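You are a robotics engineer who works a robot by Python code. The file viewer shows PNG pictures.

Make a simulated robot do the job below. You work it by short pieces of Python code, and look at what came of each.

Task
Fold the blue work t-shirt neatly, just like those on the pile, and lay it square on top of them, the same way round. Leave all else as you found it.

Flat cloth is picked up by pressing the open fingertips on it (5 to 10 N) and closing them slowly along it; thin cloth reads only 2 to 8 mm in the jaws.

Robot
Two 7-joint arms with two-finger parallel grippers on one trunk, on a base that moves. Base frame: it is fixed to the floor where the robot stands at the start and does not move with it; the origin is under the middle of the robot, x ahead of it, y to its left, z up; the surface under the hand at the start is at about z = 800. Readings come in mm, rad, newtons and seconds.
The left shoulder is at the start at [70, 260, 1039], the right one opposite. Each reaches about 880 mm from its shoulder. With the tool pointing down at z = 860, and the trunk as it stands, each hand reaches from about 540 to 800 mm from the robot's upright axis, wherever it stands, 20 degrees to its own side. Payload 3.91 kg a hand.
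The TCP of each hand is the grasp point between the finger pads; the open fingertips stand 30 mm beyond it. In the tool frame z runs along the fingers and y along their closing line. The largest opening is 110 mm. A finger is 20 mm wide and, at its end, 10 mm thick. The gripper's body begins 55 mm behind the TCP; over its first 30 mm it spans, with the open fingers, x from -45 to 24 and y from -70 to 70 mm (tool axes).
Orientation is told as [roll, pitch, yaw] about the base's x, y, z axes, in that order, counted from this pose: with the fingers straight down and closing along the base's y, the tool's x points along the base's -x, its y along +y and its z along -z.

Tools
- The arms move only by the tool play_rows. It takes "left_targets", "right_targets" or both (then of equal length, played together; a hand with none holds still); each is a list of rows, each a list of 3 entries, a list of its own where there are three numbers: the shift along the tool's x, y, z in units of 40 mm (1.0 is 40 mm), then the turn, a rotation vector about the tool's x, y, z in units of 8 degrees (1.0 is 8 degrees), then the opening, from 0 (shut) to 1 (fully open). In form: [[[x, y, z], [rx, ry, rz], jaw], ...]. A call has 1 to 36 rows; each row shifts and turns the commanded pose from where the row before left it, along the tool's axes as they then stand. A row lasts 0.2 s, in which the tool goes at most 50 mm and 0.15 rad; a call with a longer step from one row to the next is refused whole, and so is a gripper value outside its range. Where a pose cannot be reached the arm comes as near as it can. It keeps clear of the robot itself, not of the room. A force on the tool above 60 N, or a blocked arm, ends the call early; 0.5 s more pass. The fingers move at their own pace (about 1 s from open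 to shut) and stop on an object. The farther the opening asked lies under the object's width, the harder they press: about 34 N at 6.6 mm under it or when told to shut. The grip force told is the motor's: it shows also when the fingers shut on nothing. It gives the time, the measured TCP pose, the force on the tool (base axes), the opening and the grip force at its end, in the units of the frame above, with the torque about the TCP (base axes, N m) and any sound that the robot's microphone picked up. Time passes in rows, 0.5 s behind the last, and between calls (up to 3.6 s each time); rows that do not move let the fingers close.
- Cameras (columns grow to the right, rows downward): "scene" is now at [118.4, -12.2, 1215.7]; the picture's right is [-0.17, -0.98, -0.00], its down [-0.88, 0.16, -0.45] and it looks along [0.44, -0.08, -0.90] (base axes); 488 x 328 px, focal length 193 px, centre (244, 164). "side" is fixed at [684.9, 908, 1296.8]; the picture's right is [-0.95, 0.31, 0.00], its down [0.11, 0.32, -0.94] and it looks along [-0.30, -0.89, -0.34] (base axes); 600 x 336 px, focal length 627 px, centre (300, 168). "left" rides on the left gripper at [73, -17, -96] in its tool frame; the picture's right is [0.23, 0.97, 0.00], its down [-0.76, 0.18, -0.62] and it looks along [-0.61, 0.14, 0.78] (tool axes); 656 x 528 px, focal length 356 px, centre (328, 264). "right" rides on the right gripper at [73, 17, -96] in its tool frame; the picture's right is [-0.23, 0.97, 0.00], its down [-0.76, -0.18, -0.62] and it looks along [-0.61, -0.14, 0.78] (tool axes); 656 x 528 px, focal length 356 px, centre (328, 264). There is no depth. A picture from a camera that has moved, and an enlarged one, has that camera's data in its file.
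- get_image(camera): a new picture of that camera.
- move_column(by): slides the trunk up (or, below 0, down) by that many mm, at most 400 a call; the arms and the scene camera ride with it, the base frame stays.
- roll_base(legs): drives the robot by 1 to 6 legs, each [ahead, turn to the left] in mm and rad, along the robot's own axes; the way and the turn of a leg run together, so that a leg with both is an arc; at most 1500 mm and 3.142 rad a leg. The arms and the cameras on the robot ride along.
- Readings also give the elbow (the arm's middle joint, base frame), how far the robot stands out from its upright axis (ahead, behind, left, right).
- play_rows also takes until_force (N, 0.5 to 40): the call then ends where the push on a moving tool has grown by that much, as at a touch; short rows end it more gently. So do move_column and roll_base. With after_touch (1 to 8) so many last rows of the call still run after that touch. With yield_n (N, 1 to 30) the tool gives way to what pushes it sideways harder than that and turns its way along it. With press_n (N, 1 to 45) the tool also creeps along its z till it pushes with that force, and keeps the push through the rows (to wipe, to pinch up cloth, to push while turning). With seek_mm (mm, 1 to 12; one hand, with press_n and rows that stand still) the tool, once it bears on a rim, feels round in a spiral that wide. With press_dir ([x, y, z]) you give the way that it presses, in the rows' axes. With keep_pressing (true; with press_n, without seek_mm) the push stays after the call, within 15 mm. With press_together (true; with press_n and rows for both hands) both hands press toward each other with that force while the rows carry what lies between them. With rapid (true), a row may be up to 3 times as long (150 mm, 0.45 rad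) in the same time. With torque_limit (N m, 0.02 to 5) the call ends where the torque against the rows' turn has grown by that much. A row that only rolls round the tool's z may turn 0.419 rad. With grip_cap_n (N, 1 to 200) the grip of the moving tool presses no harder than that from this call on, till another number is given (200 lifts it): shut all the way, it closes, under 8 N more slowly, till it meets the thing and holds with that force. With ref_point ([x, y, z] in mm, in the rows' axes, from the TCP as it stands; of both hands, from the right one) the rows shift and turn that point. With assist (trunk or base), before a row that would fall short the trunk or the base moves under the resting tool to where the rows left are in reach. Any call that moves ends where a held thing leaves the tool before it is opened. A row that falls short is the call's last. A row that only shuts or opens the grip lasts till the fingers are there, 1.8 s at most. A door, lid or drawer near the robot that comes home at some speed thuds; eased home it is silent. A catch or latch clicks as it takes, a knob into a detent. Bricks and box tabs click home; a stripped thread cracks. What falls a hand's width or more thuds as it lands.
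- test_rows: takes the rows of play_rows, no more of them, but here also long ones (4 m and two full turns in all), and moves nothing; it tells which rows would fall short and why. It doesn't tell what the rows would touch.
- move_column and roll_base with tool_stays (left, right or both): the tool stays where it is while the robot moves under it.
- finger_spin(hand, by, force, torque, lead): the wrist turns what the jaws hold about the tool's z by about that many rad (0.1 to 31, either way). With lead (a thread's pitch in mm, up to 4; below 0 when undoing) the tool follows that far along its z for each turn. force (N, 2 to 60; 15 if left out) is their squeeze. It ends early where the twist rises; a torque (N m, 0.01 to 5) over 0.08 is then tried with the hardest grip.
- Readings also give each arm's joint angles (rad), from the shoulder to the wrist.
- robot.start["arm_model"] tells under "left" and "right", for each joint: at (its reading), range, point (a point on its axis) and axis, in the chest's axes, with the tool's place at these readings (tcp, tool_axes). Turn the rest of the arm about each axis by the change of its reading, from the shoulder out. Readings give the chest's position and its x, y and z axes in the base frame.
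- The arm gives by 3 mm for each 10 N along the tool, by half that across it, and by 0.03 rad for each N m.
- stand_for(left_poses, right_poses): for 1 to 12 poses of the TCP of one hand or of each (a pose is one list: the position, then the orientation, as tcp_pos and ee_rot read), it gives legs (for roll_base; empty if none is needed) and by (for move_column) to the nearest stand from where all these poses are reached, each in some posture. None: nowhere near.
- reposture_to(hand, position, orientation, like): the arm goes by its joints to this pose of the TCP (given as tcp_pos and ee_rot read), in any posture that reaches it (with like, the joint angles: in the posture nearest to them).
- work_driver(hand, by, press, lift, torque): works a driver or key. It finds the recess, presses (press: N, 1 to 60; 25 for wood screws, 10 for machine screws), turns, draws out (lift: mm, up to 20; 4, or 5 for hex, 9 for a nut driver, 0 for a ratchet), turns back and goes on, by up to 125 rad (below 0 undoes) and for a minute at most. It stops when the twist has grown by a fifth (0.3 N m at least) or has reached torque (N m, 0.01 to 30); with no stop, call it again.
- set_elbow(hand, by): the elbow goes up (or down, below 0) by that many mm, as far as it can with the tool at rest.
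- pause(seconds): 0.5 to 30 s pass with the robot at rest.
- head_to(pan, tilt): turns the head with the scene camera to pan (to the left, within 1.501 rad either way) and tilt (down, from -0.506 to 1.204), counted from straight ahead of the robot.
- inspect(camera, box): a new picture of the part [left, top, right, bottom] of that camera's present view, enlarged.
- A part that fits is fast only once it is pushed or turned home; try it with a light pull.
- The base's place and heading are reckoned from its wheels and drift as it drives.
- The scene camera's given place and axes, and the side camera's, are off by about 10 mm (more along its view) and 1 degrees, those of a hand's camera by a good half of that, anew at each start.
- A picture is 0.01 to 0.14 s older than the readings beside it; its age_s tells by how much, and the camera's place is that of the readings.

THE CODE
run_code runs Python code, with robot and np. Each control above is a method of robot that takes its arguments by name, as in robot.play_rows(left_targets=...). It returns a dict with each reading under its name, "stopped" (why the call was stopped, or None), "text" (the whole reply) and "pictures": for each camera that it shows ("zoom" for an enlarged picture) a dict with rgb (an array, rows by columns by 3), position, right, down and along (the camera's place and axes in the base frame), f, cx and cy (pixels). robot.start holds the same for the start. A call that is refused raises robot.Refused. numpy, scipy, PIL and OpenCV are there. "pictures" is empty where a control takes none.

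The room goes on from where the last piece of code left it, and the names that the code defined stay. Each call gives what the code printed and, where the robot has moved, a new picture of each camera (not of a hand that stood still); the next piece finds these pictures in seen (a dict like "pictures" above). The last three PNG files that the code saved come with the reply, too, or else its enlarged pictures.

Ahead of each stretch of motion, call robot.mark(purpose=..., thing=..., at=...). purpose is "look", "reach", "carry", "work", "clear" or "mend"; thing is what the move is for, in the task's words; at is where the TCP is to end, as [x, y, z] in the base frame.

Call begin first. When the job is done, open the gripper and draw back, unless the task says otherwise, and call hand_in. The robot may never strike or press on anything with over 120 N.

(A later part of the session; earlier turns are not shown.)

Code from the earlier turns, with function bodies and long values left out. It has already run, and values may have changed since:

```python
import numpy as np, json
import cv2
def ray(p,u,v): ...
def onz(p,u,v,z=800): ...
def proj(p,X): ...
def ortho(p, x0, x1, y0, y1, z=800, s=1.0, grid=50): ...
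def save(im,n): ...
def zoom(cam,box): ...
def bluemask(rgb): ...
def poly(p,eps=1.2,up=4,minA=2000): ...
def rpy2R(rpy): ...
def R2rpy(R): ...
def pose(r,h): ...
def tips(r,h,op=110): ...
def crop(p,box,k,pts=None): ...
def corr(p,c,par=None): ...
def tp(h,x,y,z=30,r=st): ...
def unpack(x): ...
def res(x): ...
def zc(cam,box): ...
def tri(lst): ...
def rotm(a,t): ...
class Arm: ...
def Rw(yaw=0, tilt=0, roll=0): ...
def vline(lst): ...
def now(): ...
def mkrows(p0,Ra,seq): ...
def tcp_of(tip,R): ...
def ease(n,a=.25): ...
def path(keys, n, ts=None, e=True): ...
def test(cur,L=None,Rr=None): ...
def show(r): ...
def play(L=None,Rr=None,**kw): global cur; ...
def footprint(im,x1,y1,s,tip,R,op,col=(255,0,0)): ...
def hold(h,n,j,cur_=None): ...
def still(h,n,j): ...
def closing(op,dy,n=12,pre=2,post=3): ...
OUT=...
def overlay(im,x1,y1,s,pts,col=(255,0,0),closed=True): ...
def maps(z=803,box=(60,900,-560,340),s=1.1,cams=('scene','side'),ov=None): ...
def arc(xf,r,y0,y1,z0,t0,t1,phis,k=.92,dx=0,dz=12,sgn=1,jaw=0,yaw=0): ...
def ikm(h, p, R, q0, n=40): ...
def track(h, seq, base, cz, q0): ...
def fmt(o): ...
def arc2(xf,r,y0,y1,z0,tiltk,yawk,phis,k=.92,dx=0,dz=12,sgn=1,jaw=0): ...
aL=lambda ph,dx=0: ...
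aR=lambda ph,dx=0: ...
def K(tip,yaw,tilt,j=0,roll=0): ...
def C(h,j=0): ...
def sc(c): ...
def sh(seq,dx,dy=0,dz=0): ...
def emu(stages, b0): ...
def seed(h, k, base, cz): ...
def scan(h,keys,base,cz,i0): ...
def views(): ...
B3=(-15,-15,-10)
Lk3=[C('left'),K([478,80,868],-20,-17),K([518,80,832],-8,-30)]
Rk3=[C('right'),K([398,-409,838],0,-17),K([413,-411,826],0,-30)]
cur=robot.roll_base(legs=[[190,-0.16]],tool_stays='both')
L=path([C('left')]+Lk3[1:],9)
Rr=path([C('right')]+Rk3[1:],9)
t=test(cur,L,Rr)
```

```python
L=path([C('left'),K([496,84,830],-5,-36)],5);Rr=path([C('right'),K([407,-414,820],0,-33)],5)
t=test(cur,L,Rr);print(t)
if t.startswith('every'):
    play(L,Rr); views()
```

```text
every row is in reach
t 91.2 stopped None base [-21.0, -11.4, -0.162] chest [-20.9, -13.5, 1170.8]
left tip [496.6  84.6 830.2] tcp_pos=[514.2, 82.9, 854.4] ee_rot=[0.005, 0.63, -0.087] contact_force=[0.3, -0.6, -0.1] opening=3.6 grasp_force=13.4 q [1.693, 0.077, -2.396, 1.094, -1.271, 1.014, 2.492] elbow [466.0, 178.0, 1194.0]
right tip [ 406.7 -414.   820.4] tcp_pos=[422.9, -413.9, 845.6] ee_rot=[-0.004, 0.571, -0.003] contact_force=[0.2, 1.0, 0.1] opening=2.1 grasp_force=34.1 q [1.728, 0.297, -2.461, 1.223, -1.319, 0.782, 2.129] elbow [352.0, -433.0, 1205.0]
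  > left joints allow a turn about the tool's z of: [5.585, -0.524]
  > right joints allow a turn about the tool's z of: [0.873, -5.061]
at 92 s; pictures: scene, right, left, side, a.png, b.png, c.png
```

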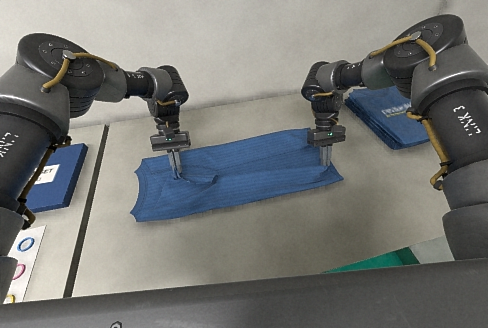

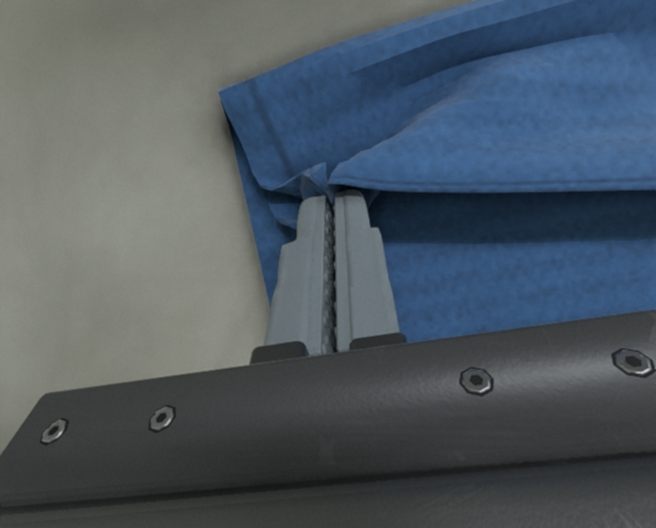

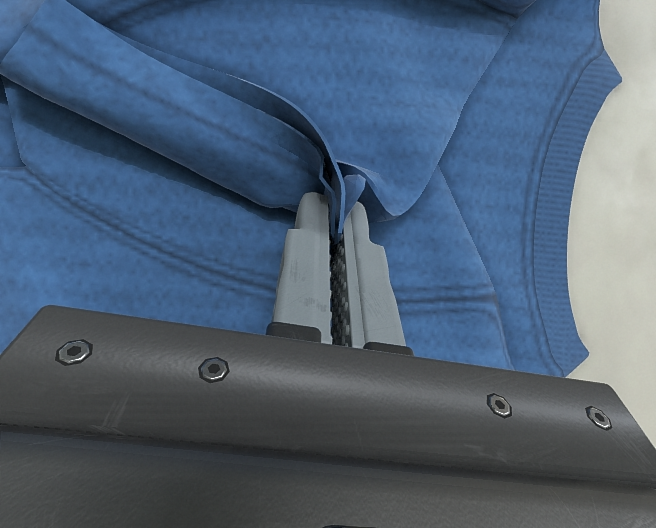

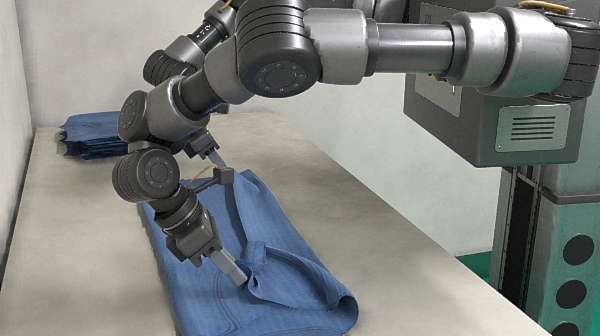

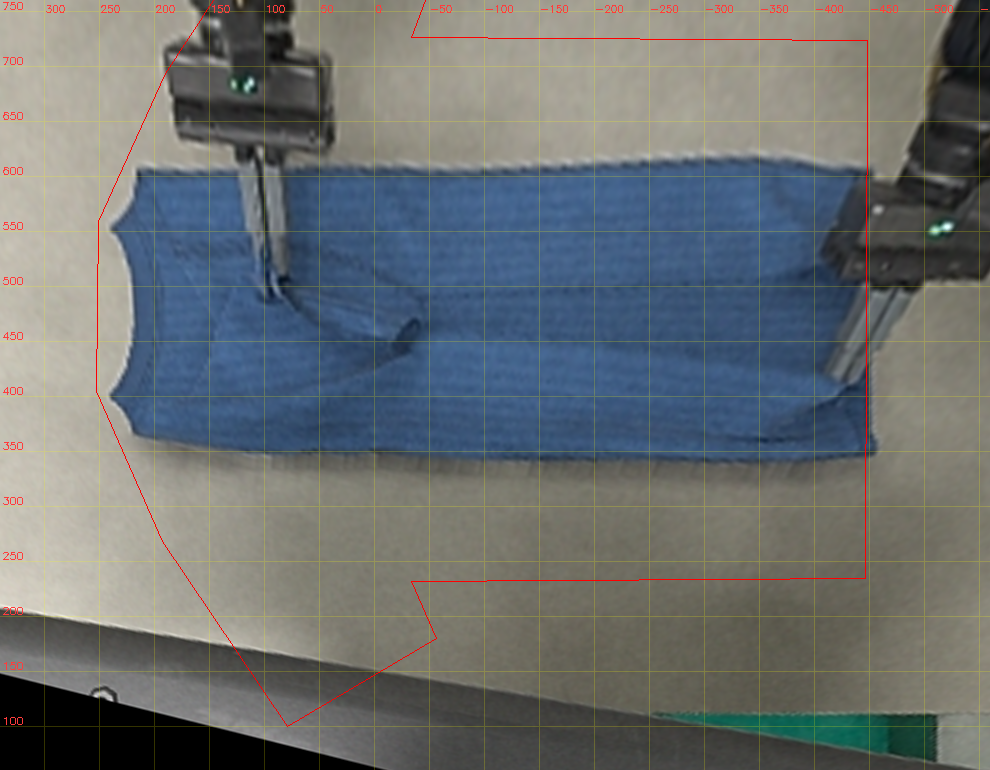

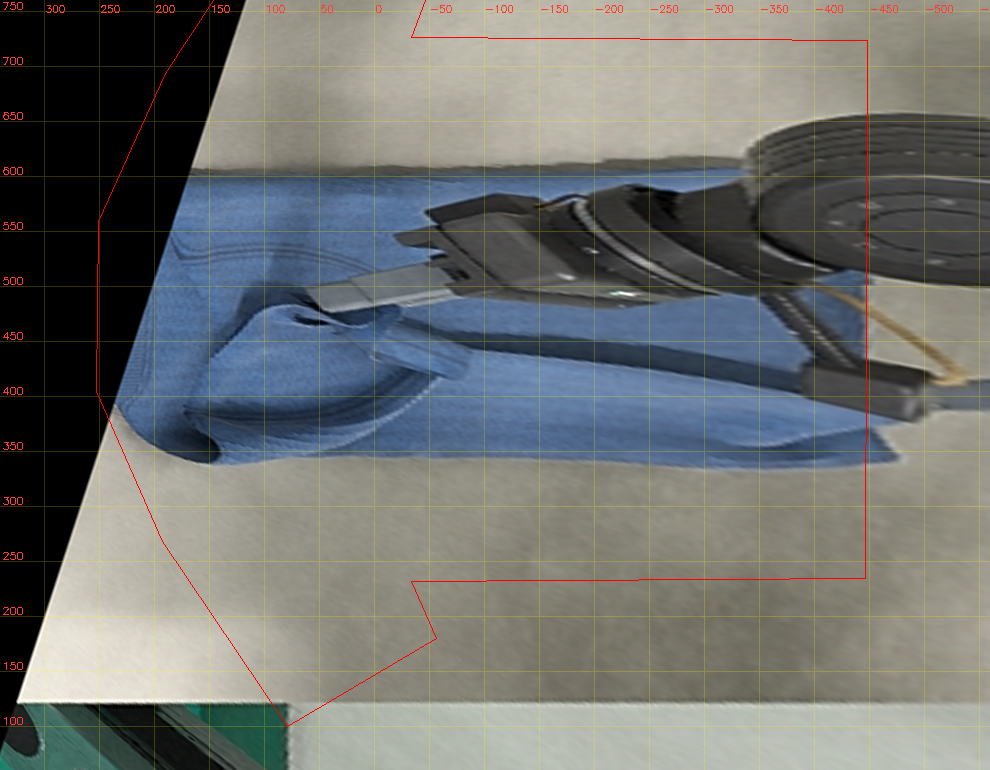

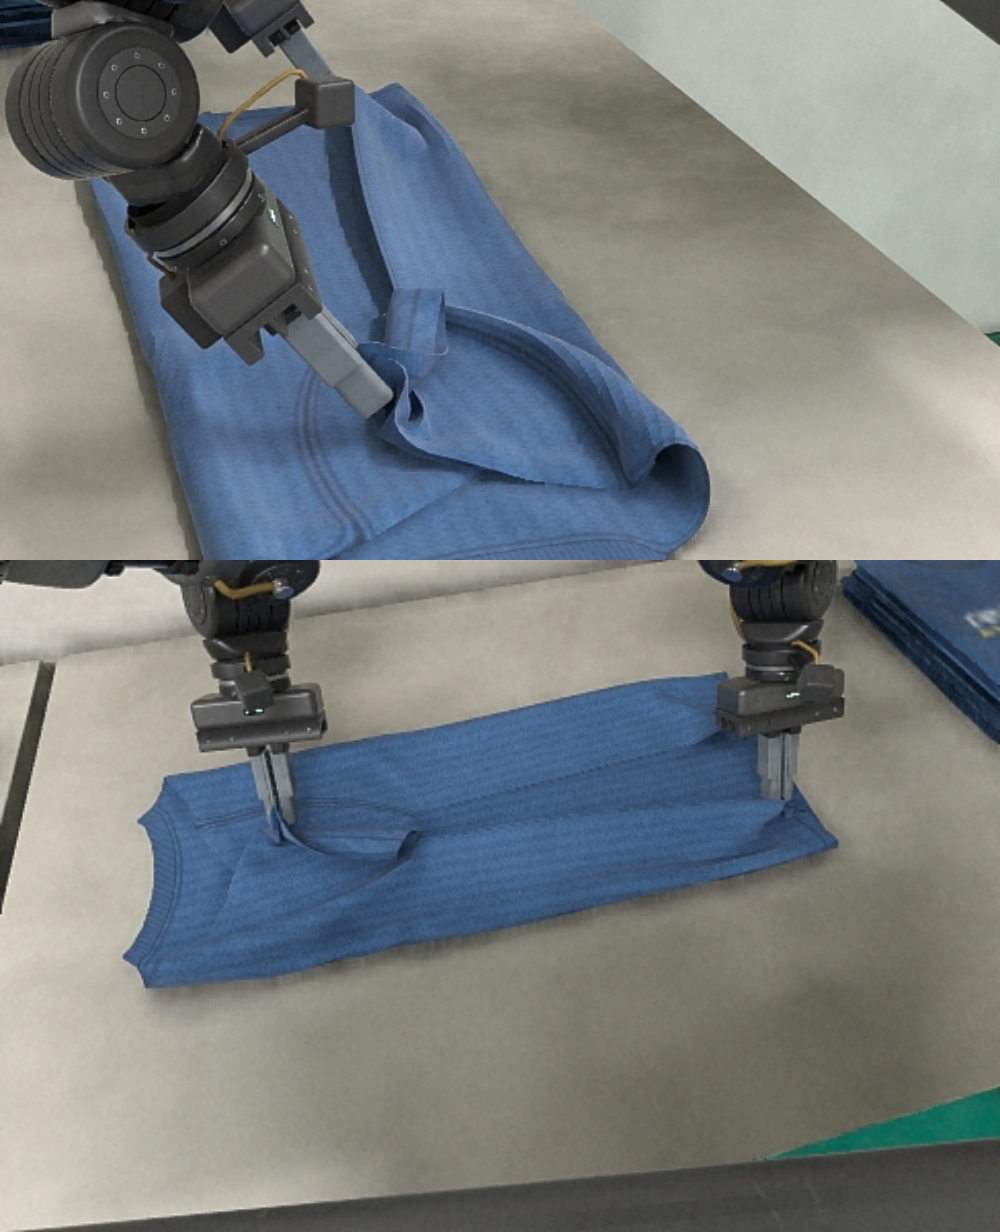

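```python
L=[K([503,83,829],-5,-35,0),K([515,82,828],-5,-32,0),K([531,81,829],-5,-28,26),K([550,80,834],-8,-22,36),K([564,78,848],-12,-15,40),K([570,76,868],-16,-8,40),K([571,75,884],-20,-2,40)]
Rr=[K([409,-415,820],0,-32,0),K([414,-416,820],0,-30,0),K([426,-418,821],0,-27,26),K([443,-419,826],0,-21,36),K([456,-420,842],0,-14,40),K([462,-420,864],0,-7,40),K([463,-420,882],0,-1,40)]
t=test(cur,L,Rr);print(t)
if t.startswith('every'):
    robot.mark(purpose='clear',thing='near side of the blue t-shirt',at=L[-1][0].tolist())
    play(L,Rr); views()
```

```text
every row is in reach
t 94.0 stopped None base [-21.0, -11.4, -0.162] chest [-20.6, -13.9, 1170.7]
left tip [570.3  74.7 883.6] tcp_pos=[571.3, 74.2, 913.6] ee_rot=[0.003, 0.037, -0.349] contact_force=[0.4, -0.1, -0.1] opening=40.0 grasp_force=0.1 q [1.878, 0.3, -2.136, 1.536, -1.131, 0.339, 2.602] elbow [457.0, 259.0, 1267.0]
right tip [ 462.2 -421.   881.2] tcp_pos=[462.8, -421.1, 911.2] ee_rot=[0.005, 0.021, 0.002] contact_force=[0.2, 0.4, 0.3] opening=39.5 grasp_force=0.1 q [1.909, 0.641, -2.162, 1.681, -1.171, 0.246, 2.409] elbow [274.0, -535.0, 1260.0]
  > left joints allow a turn about the tool's z of: [5.76, -0.524]
  > right joints allow a turn about the tool's z of: [0.524, -5.411]
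at 94 s; pictures: scene, right, left, side, a.png, b.png, c.png
```

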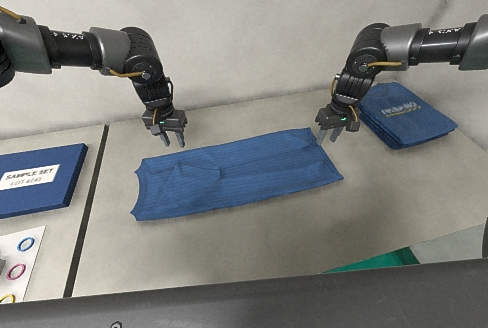

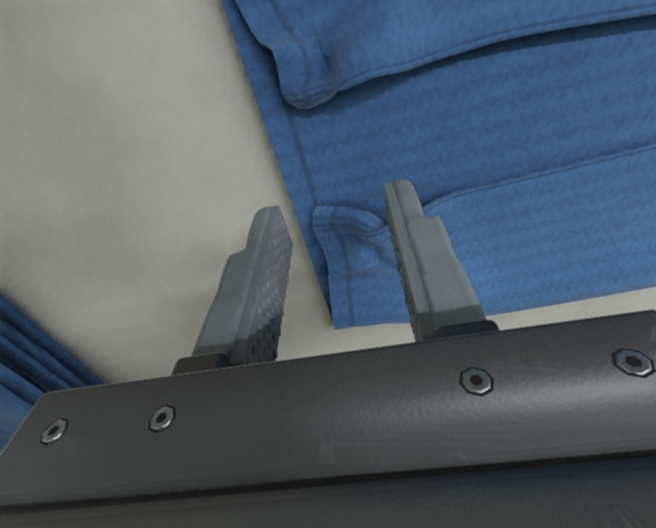

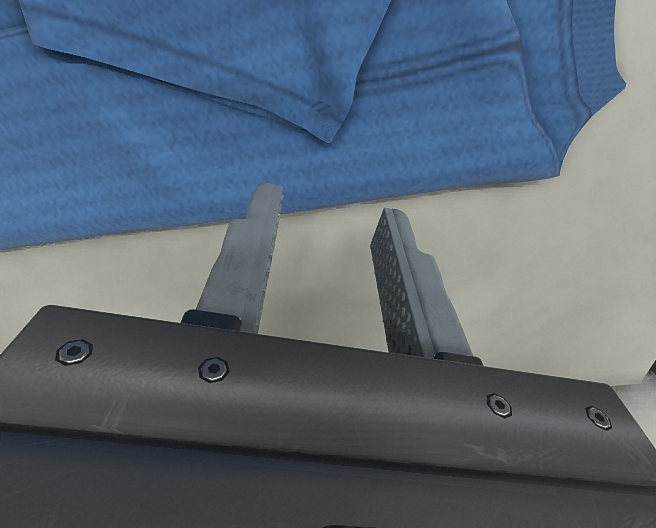

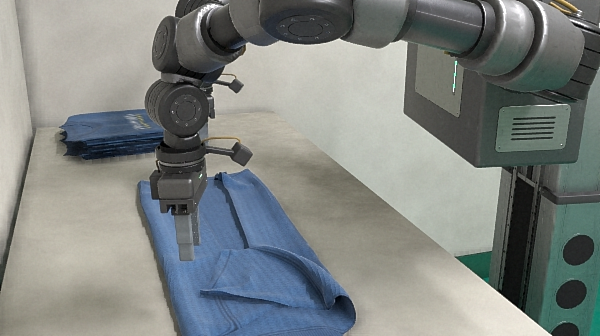

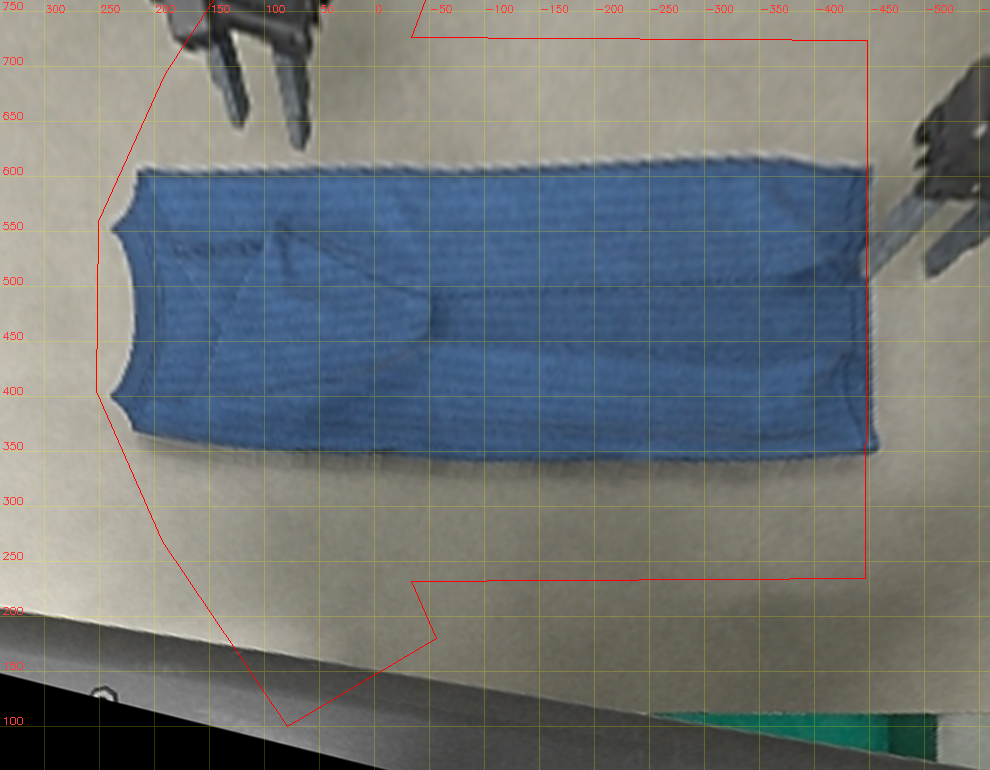

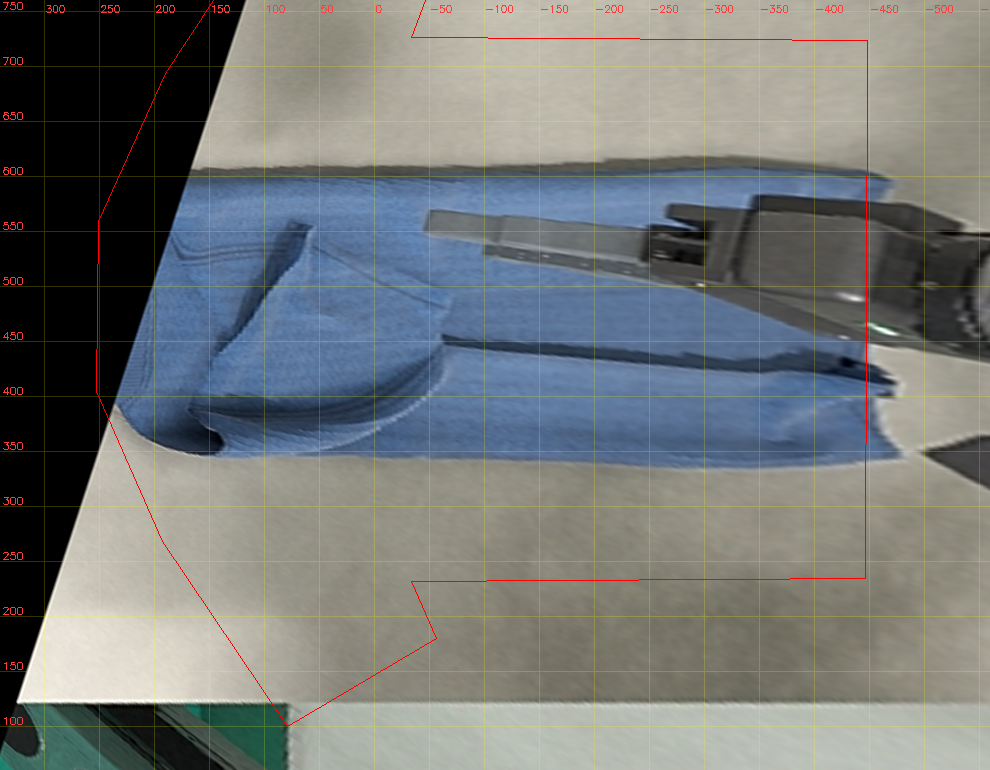

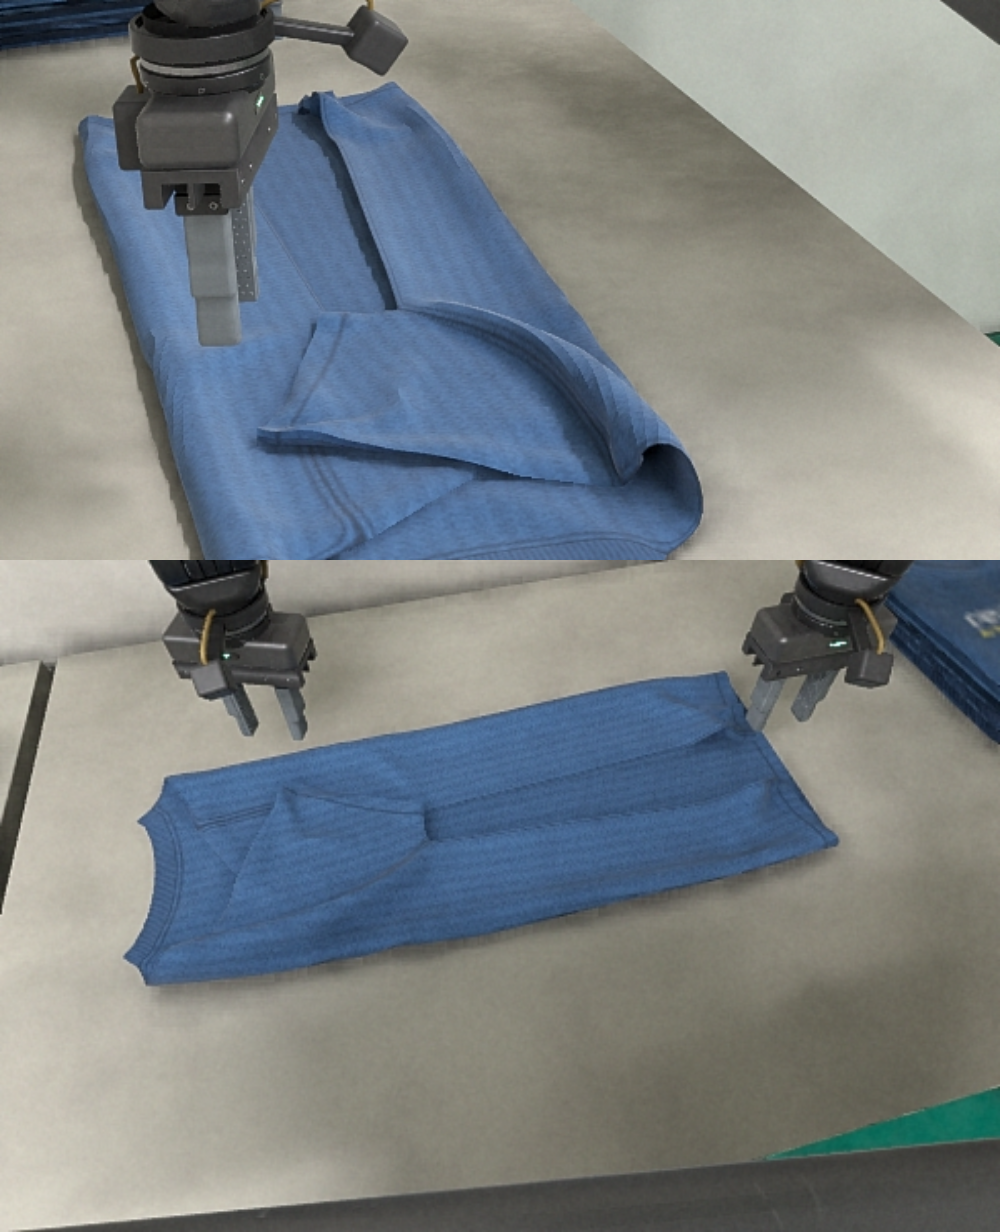

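```python
L=path([C('left',40),K([480,125,888],-55,-5,25),K([395,162,868],-85,-10,14),K([374,168,842],-90,-12,14),K([358,165,814],-90,-12,14)],15)
S=path([L[-1],K([356,80,814],-90,-14,14),K([356,-60,814],-90,-14,14)],10)
t=test(cur,L+S);print(t)
if t.startswith('every'):
    robot.mark(purpose='work',thing='smooth the near shoulder fold of the blue t-shirt',at=L[-1][0].tolist())
    play(L); views()
```

```text
every row is in reach
Traceback (most recent call last):
  File "code45", line 7, in <module>
    play(L); views()
    ~~~~^^^
  File "code14", line 13, in play
    cur=robot.play_rows(**kw); show(cur); return cur
Refused: row 3 steps farther than a row can; nothing moved
at 94 s; pictures: scene, side
```

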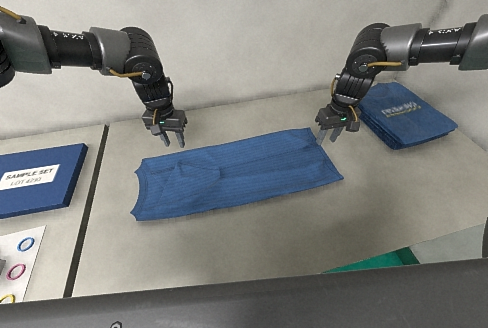

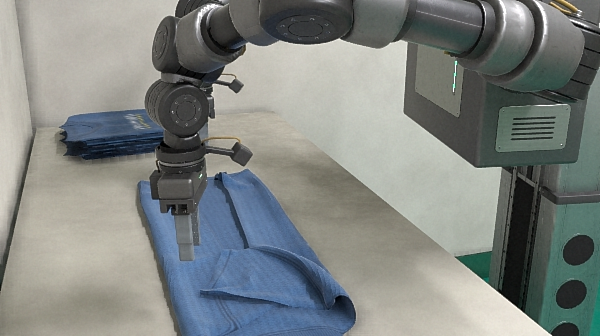

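```python
def steps(h,seq):
    r=np.array([[np.linalg.norm(a)*40,np.linalg.norm(b)*np.radians(8)] for a,b,_ in mkrows(*pose(cur,h),seq)]); return r.max(0).round(3)
keys=[C('left',40),K([480,125,888],-55,-5,25),K([395,162,868],-85,-10,14),K([374,168,842],-90,-12,14),K([358,165,814],-90,-12,14)]
L=path(keys,16,ts=[0,.36,.68,.83,1]); print(steps('left',L))
play(L); views()
```

```text
[24.785  0.129]
t 98.8 stopped None base [-21.0, -11.4, -0.162] chest [-21.0, -13.9, 1170.5]
left tip [358.4 164.3 813.6] tcp_pos=[358.5, 158.1, 843.0] ee_rot=[-0.004, 0.208, -1.573] contact_force=[0.4, -0.2, -0.2] opening=14.0 grasp_force=0.1 q [1.812, 0.309, -2.262, 2.375, -1.143, -0.145, 2.103] elbow [462.0, 264.0, 1239.0]
right tip [ 462.  -421.   881.4] tcp_pos=[462.6, -421.1, 911.4] ee_rot=[0.005, 0.021, 0.002] contact_force=[0.2, 0.3, 0.3] opening=39.5 grasp_force=0.1 q [1.909, 0.641, -2.162, 1.681, -1.171, 0.246, 2.409] elbow [274.0, -535.0, 1260.0]
  > left joints allow a turn about the tool's z of: [5.061, -0.873]
at 99 s; pictures: scene, left, side, a.png, b.png, c.png
```

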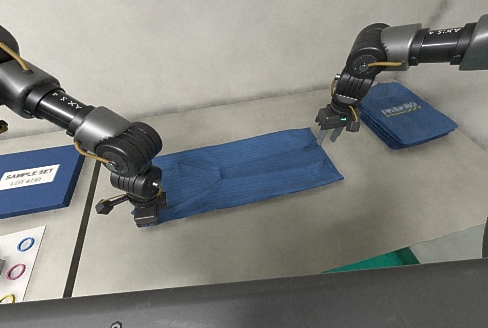

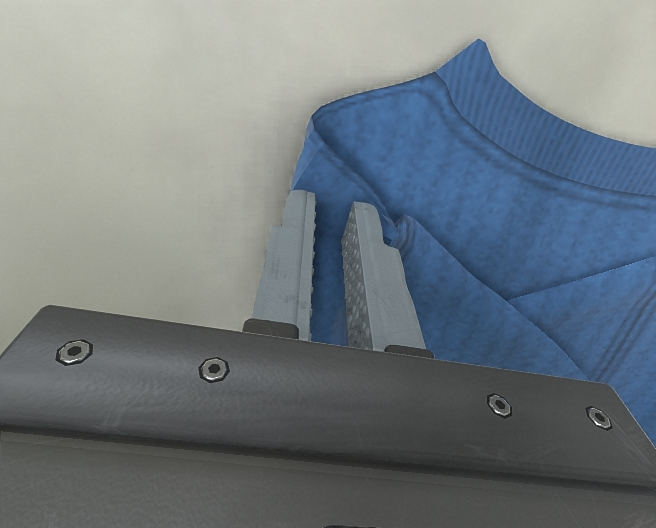

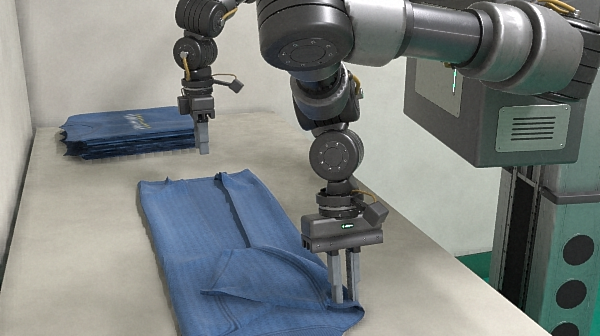

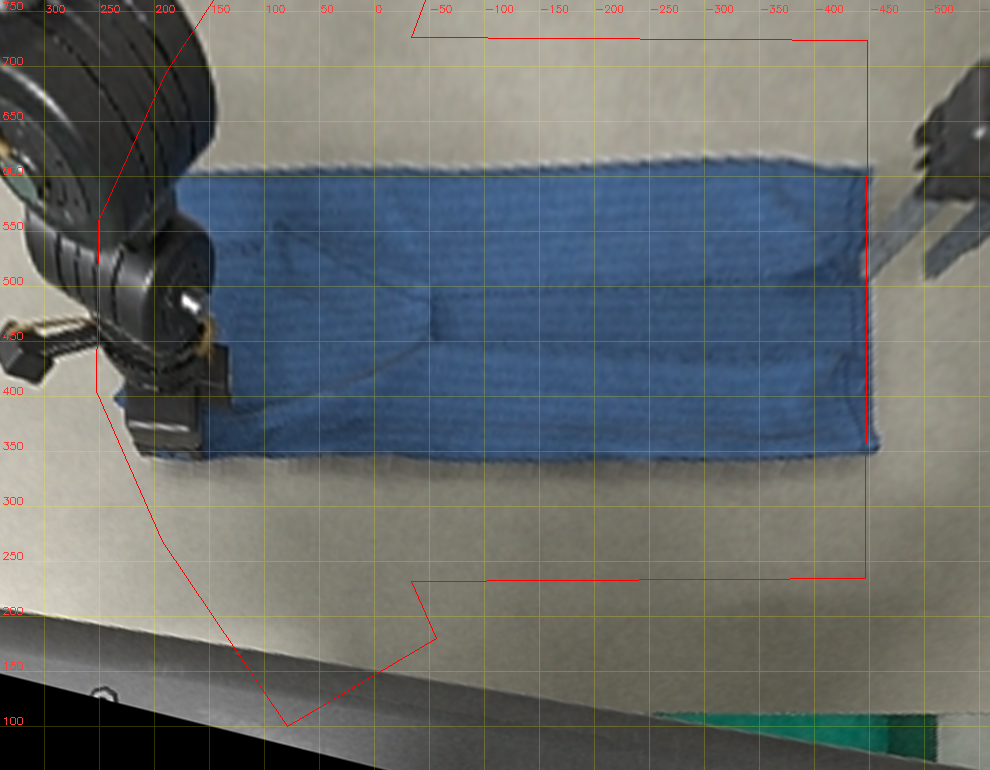

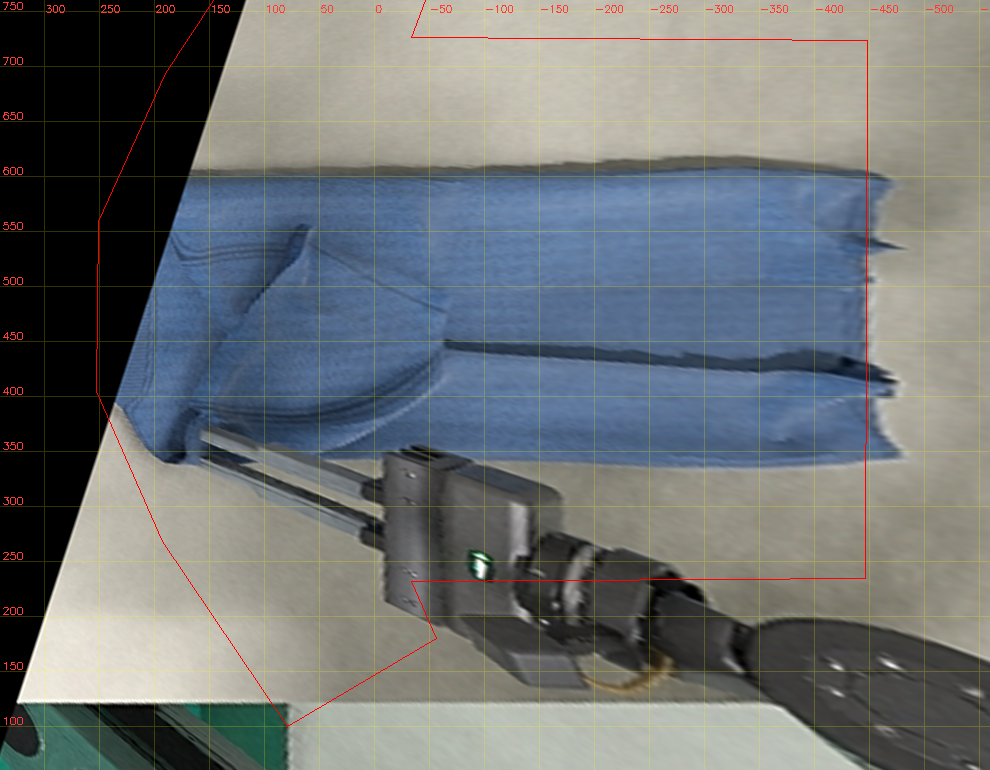

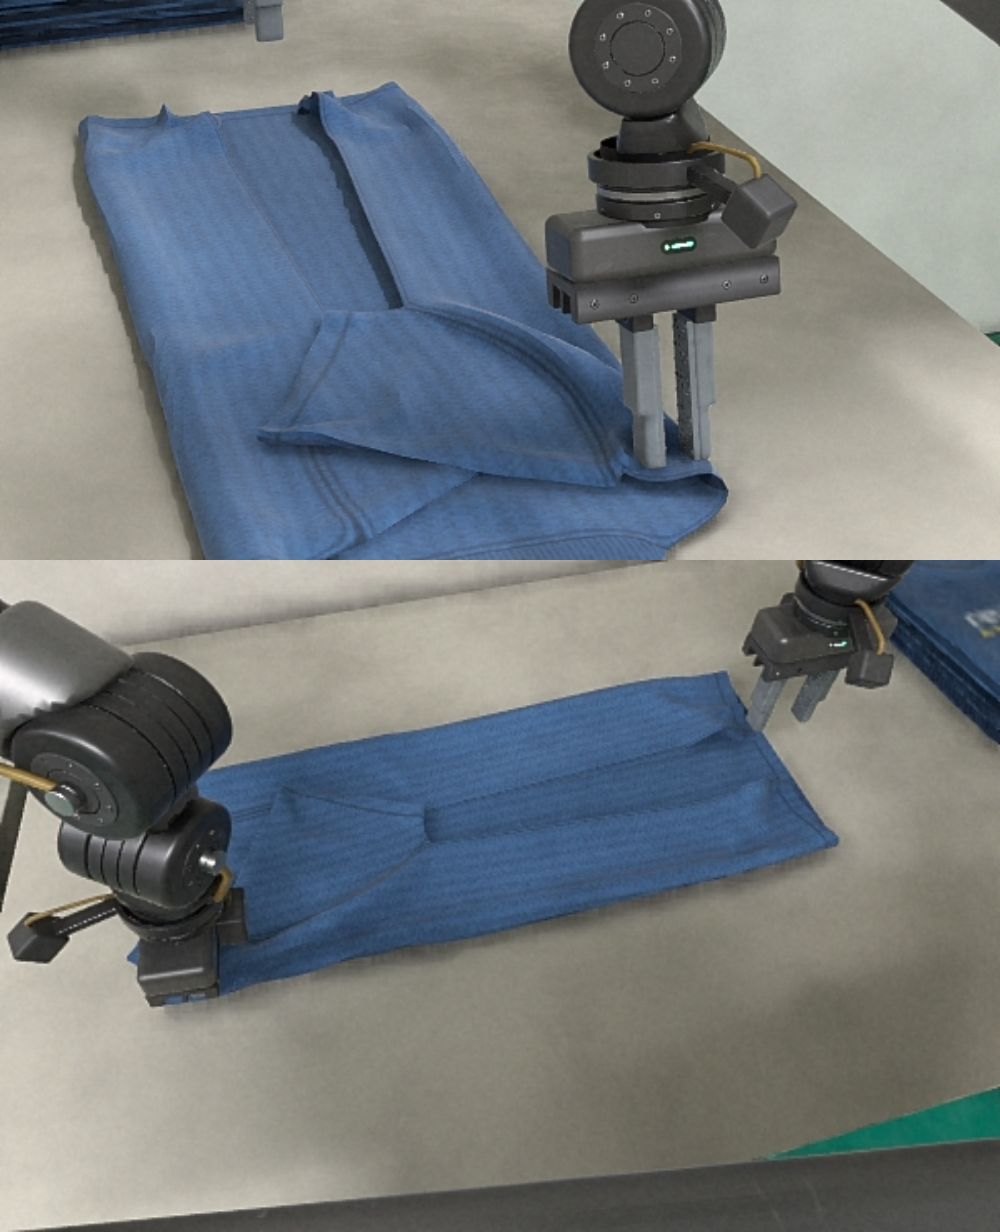

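```python
keys=[C('left',14),K([366,152,846],-90,-12,14),K([402,90,858],-90,-12,14),K([402,58,836],-90,-12,14),K([378,52,817],-90,-12,14),K([360,50,814],-90,-12,14)]
L=path(keys,14); print(steps('left',L),test(cur,L))
play(L); views()
```

```text
[3.7833e+01 2.0000e-03] every row is in reach
t 101.9 stopped None base [-21.0, -11.4, -0.162] chest [-20.9, -13.9, 1169.4]
left tip [360.   49.9 815. ] tcp_pos=[359.9, 43.7, 844.4] ee_rot=[0.003, 0.208, -1.569] contact_force=[0.5, -0.5, 0.1] opening=14.3 grasp_force=0.0 q [1.808, 0.024, -2.152, 2.161, -1.131, 0.019, 2.206] elbow [455.0, 154.0, 1242.0]
right tip [ 462.1 -421.   881.5] tcp_pos=[462.7, -421.1, 911.5] ee_rot=[0.005, 0.021, 0.002] contact_force=[0.0, 0.3, 0.5] opening=39.5 grasp_force=0.0 q [1.911, 0.641, -2.162, 1.681, -1.173, 0.248, 2.409] elbow [274.0, -535.0, 1260.0]
  > left joints allow a turn about the tool's z of: [5.236, -0.698]
at 102 s; pictures: scene, left, side, a.png, b.png, c.png
```

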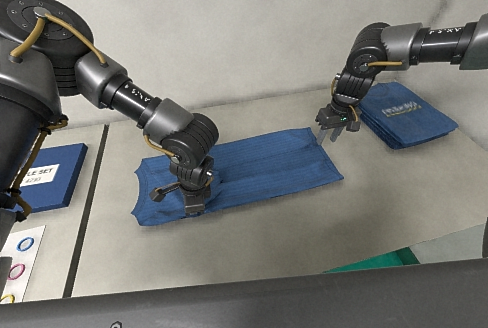

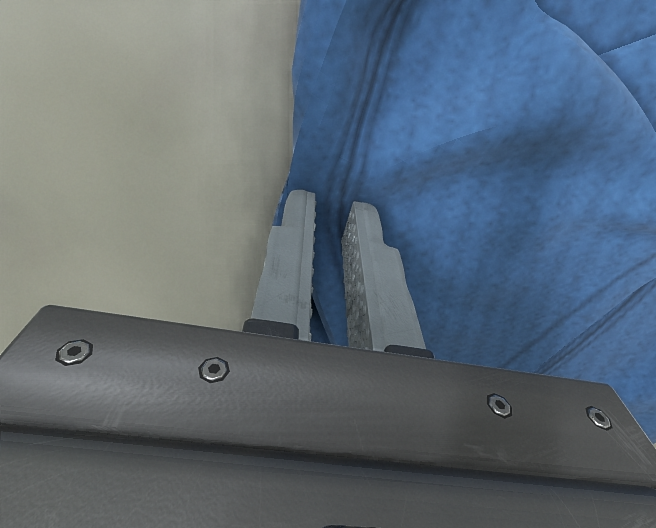

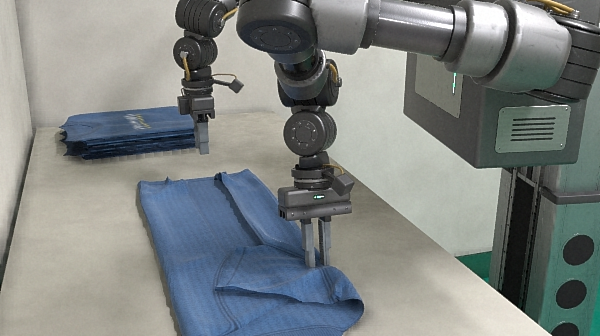

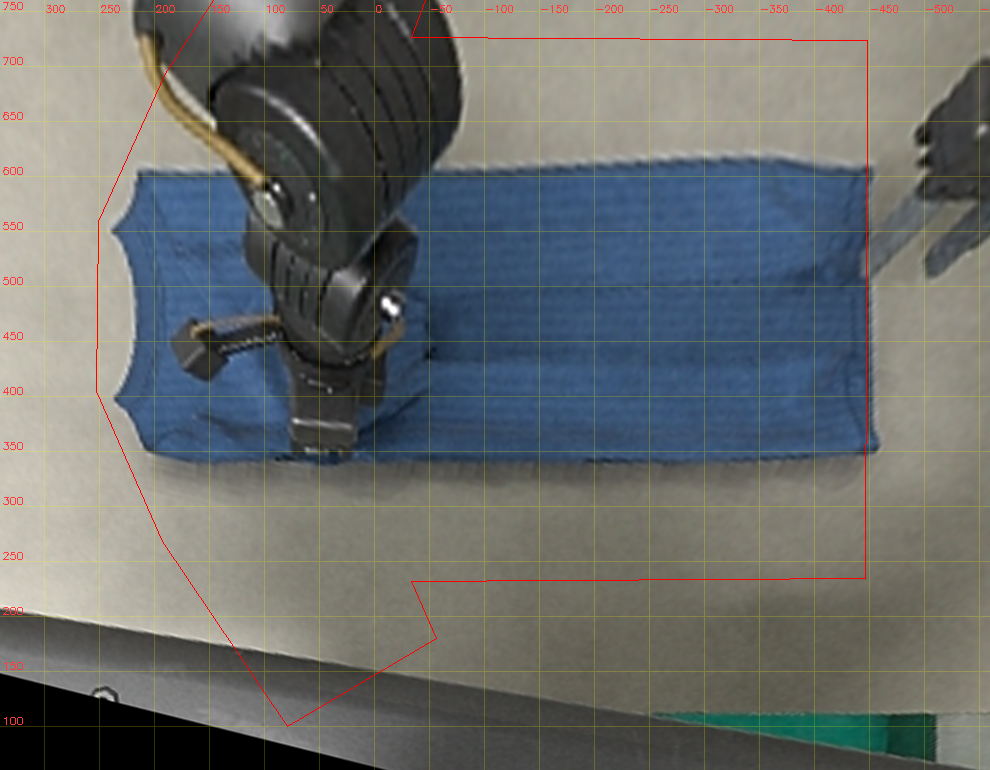

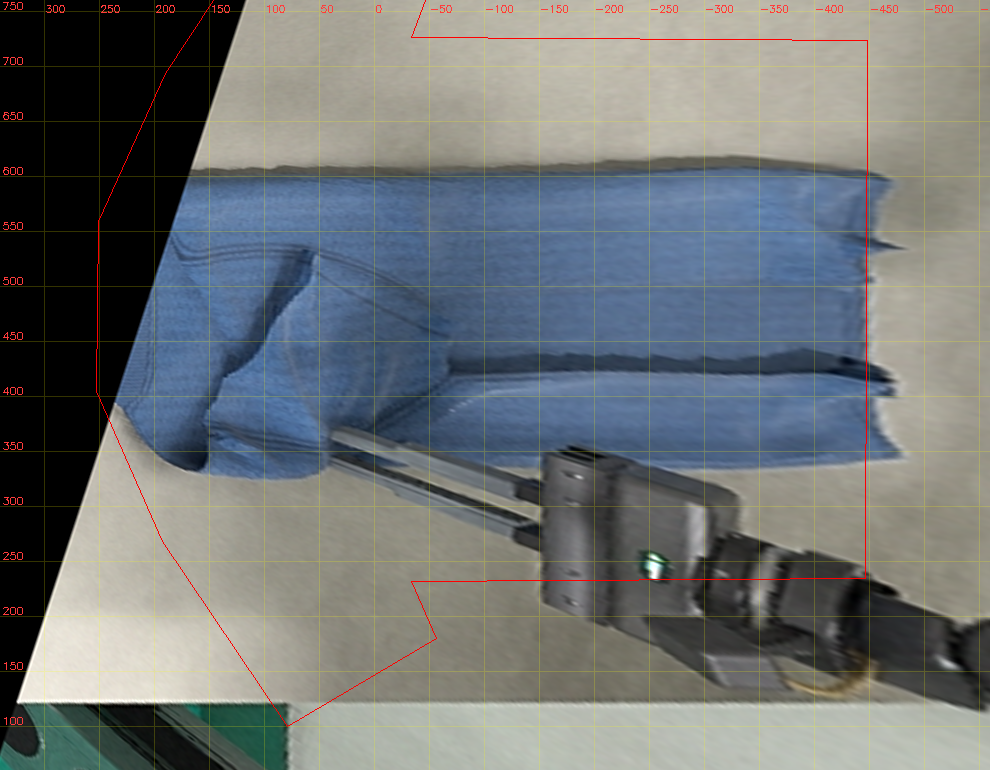

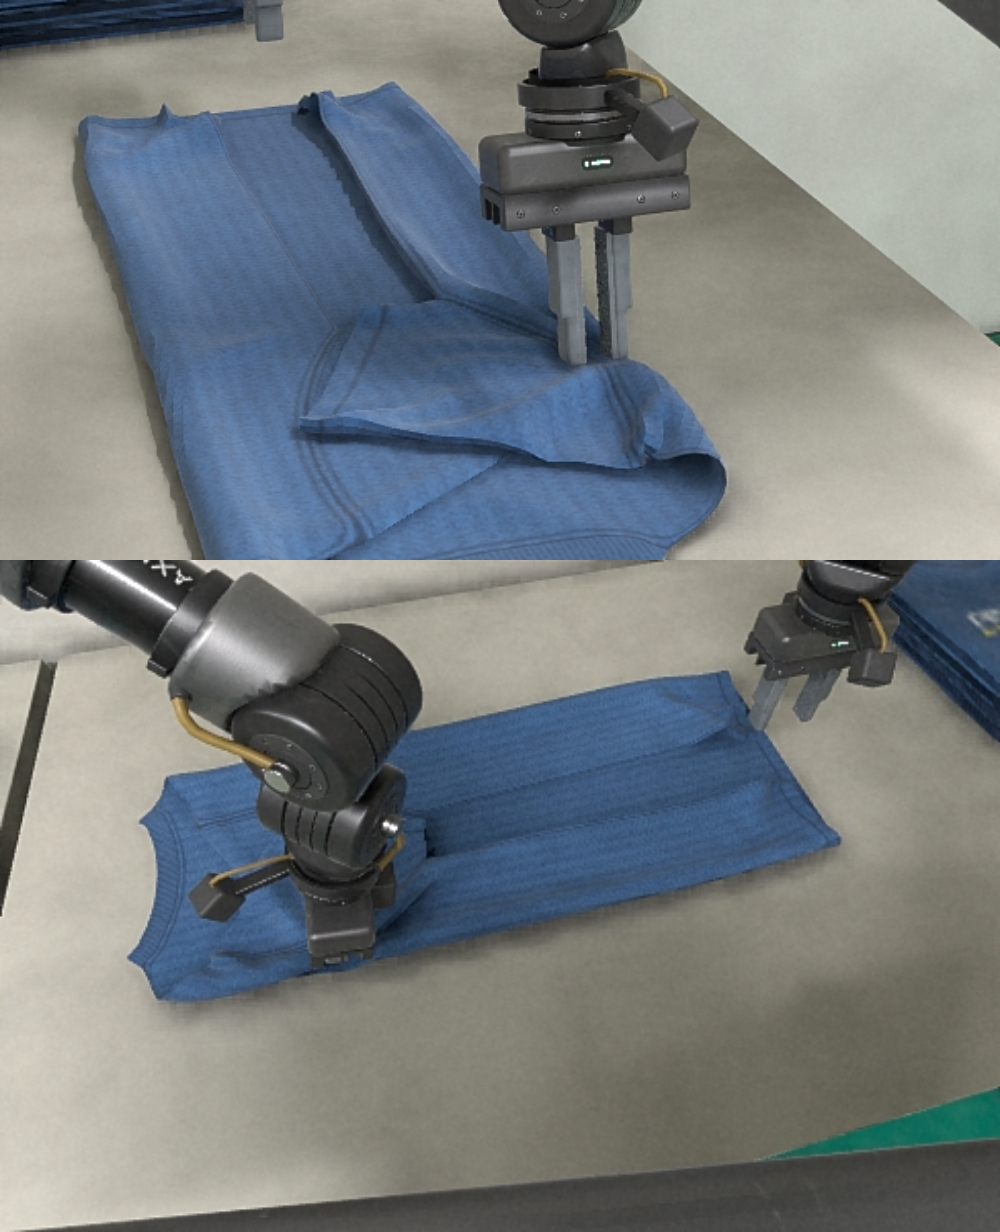

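```python
robot.mark(purpose='mend',thing='bulge in the near flap of the blue t-shirt',at=K([406,56,812],-90,-12)[0].tolist())
keys=[C('left',14),K([368,51,812.5],-90,-12,14),K([388,54,811.5],-90,-12,14),K([406,57,811.5],-90,-12,14)]
L=path(keys,8); print(steps('left',L),test(cur,L))
play(L); views()
```

```text
[1.0167e+01 1.0000e-03] every row is in reach
t 104.1 stopped None base [-21.0, -11.4, -0.162] chest [-21.0, -14.0, 1169.4]
left tip [406.   57.4 811. ] tcp_pos=[406.2, 51.2, 840.3] ee_rot=[-0.007, 0.209, -1.571] contact_force=[-0.2, -0.5, 0.2] opening=14.3 grasp_force=0.1 q [1.805, 0.089, -2.183, 2.025, -1.127, 0.066, 2.012] elbow [460.0, 179.0, 1240.0]
right tip [ 461.9 -421.   881.4] tcp_pos=[462.5, -421.1, 911.4] ee_rot=[0.005, 0.021, 0.002] contact_force=[0.1, 0.2, 0.4] opening=39.5 grasp_force=0.0 q [1.911, 0.641, -2.162, 1.681, -1.173, 0.248, 2.409] elbow [274.0, -535.0, 1260.0]
  > left joints allow a turn about the tool's z of: [5.061, -1.047]
at 104 s; pictures: scene, left, side, a.png, b.png, c.png
```

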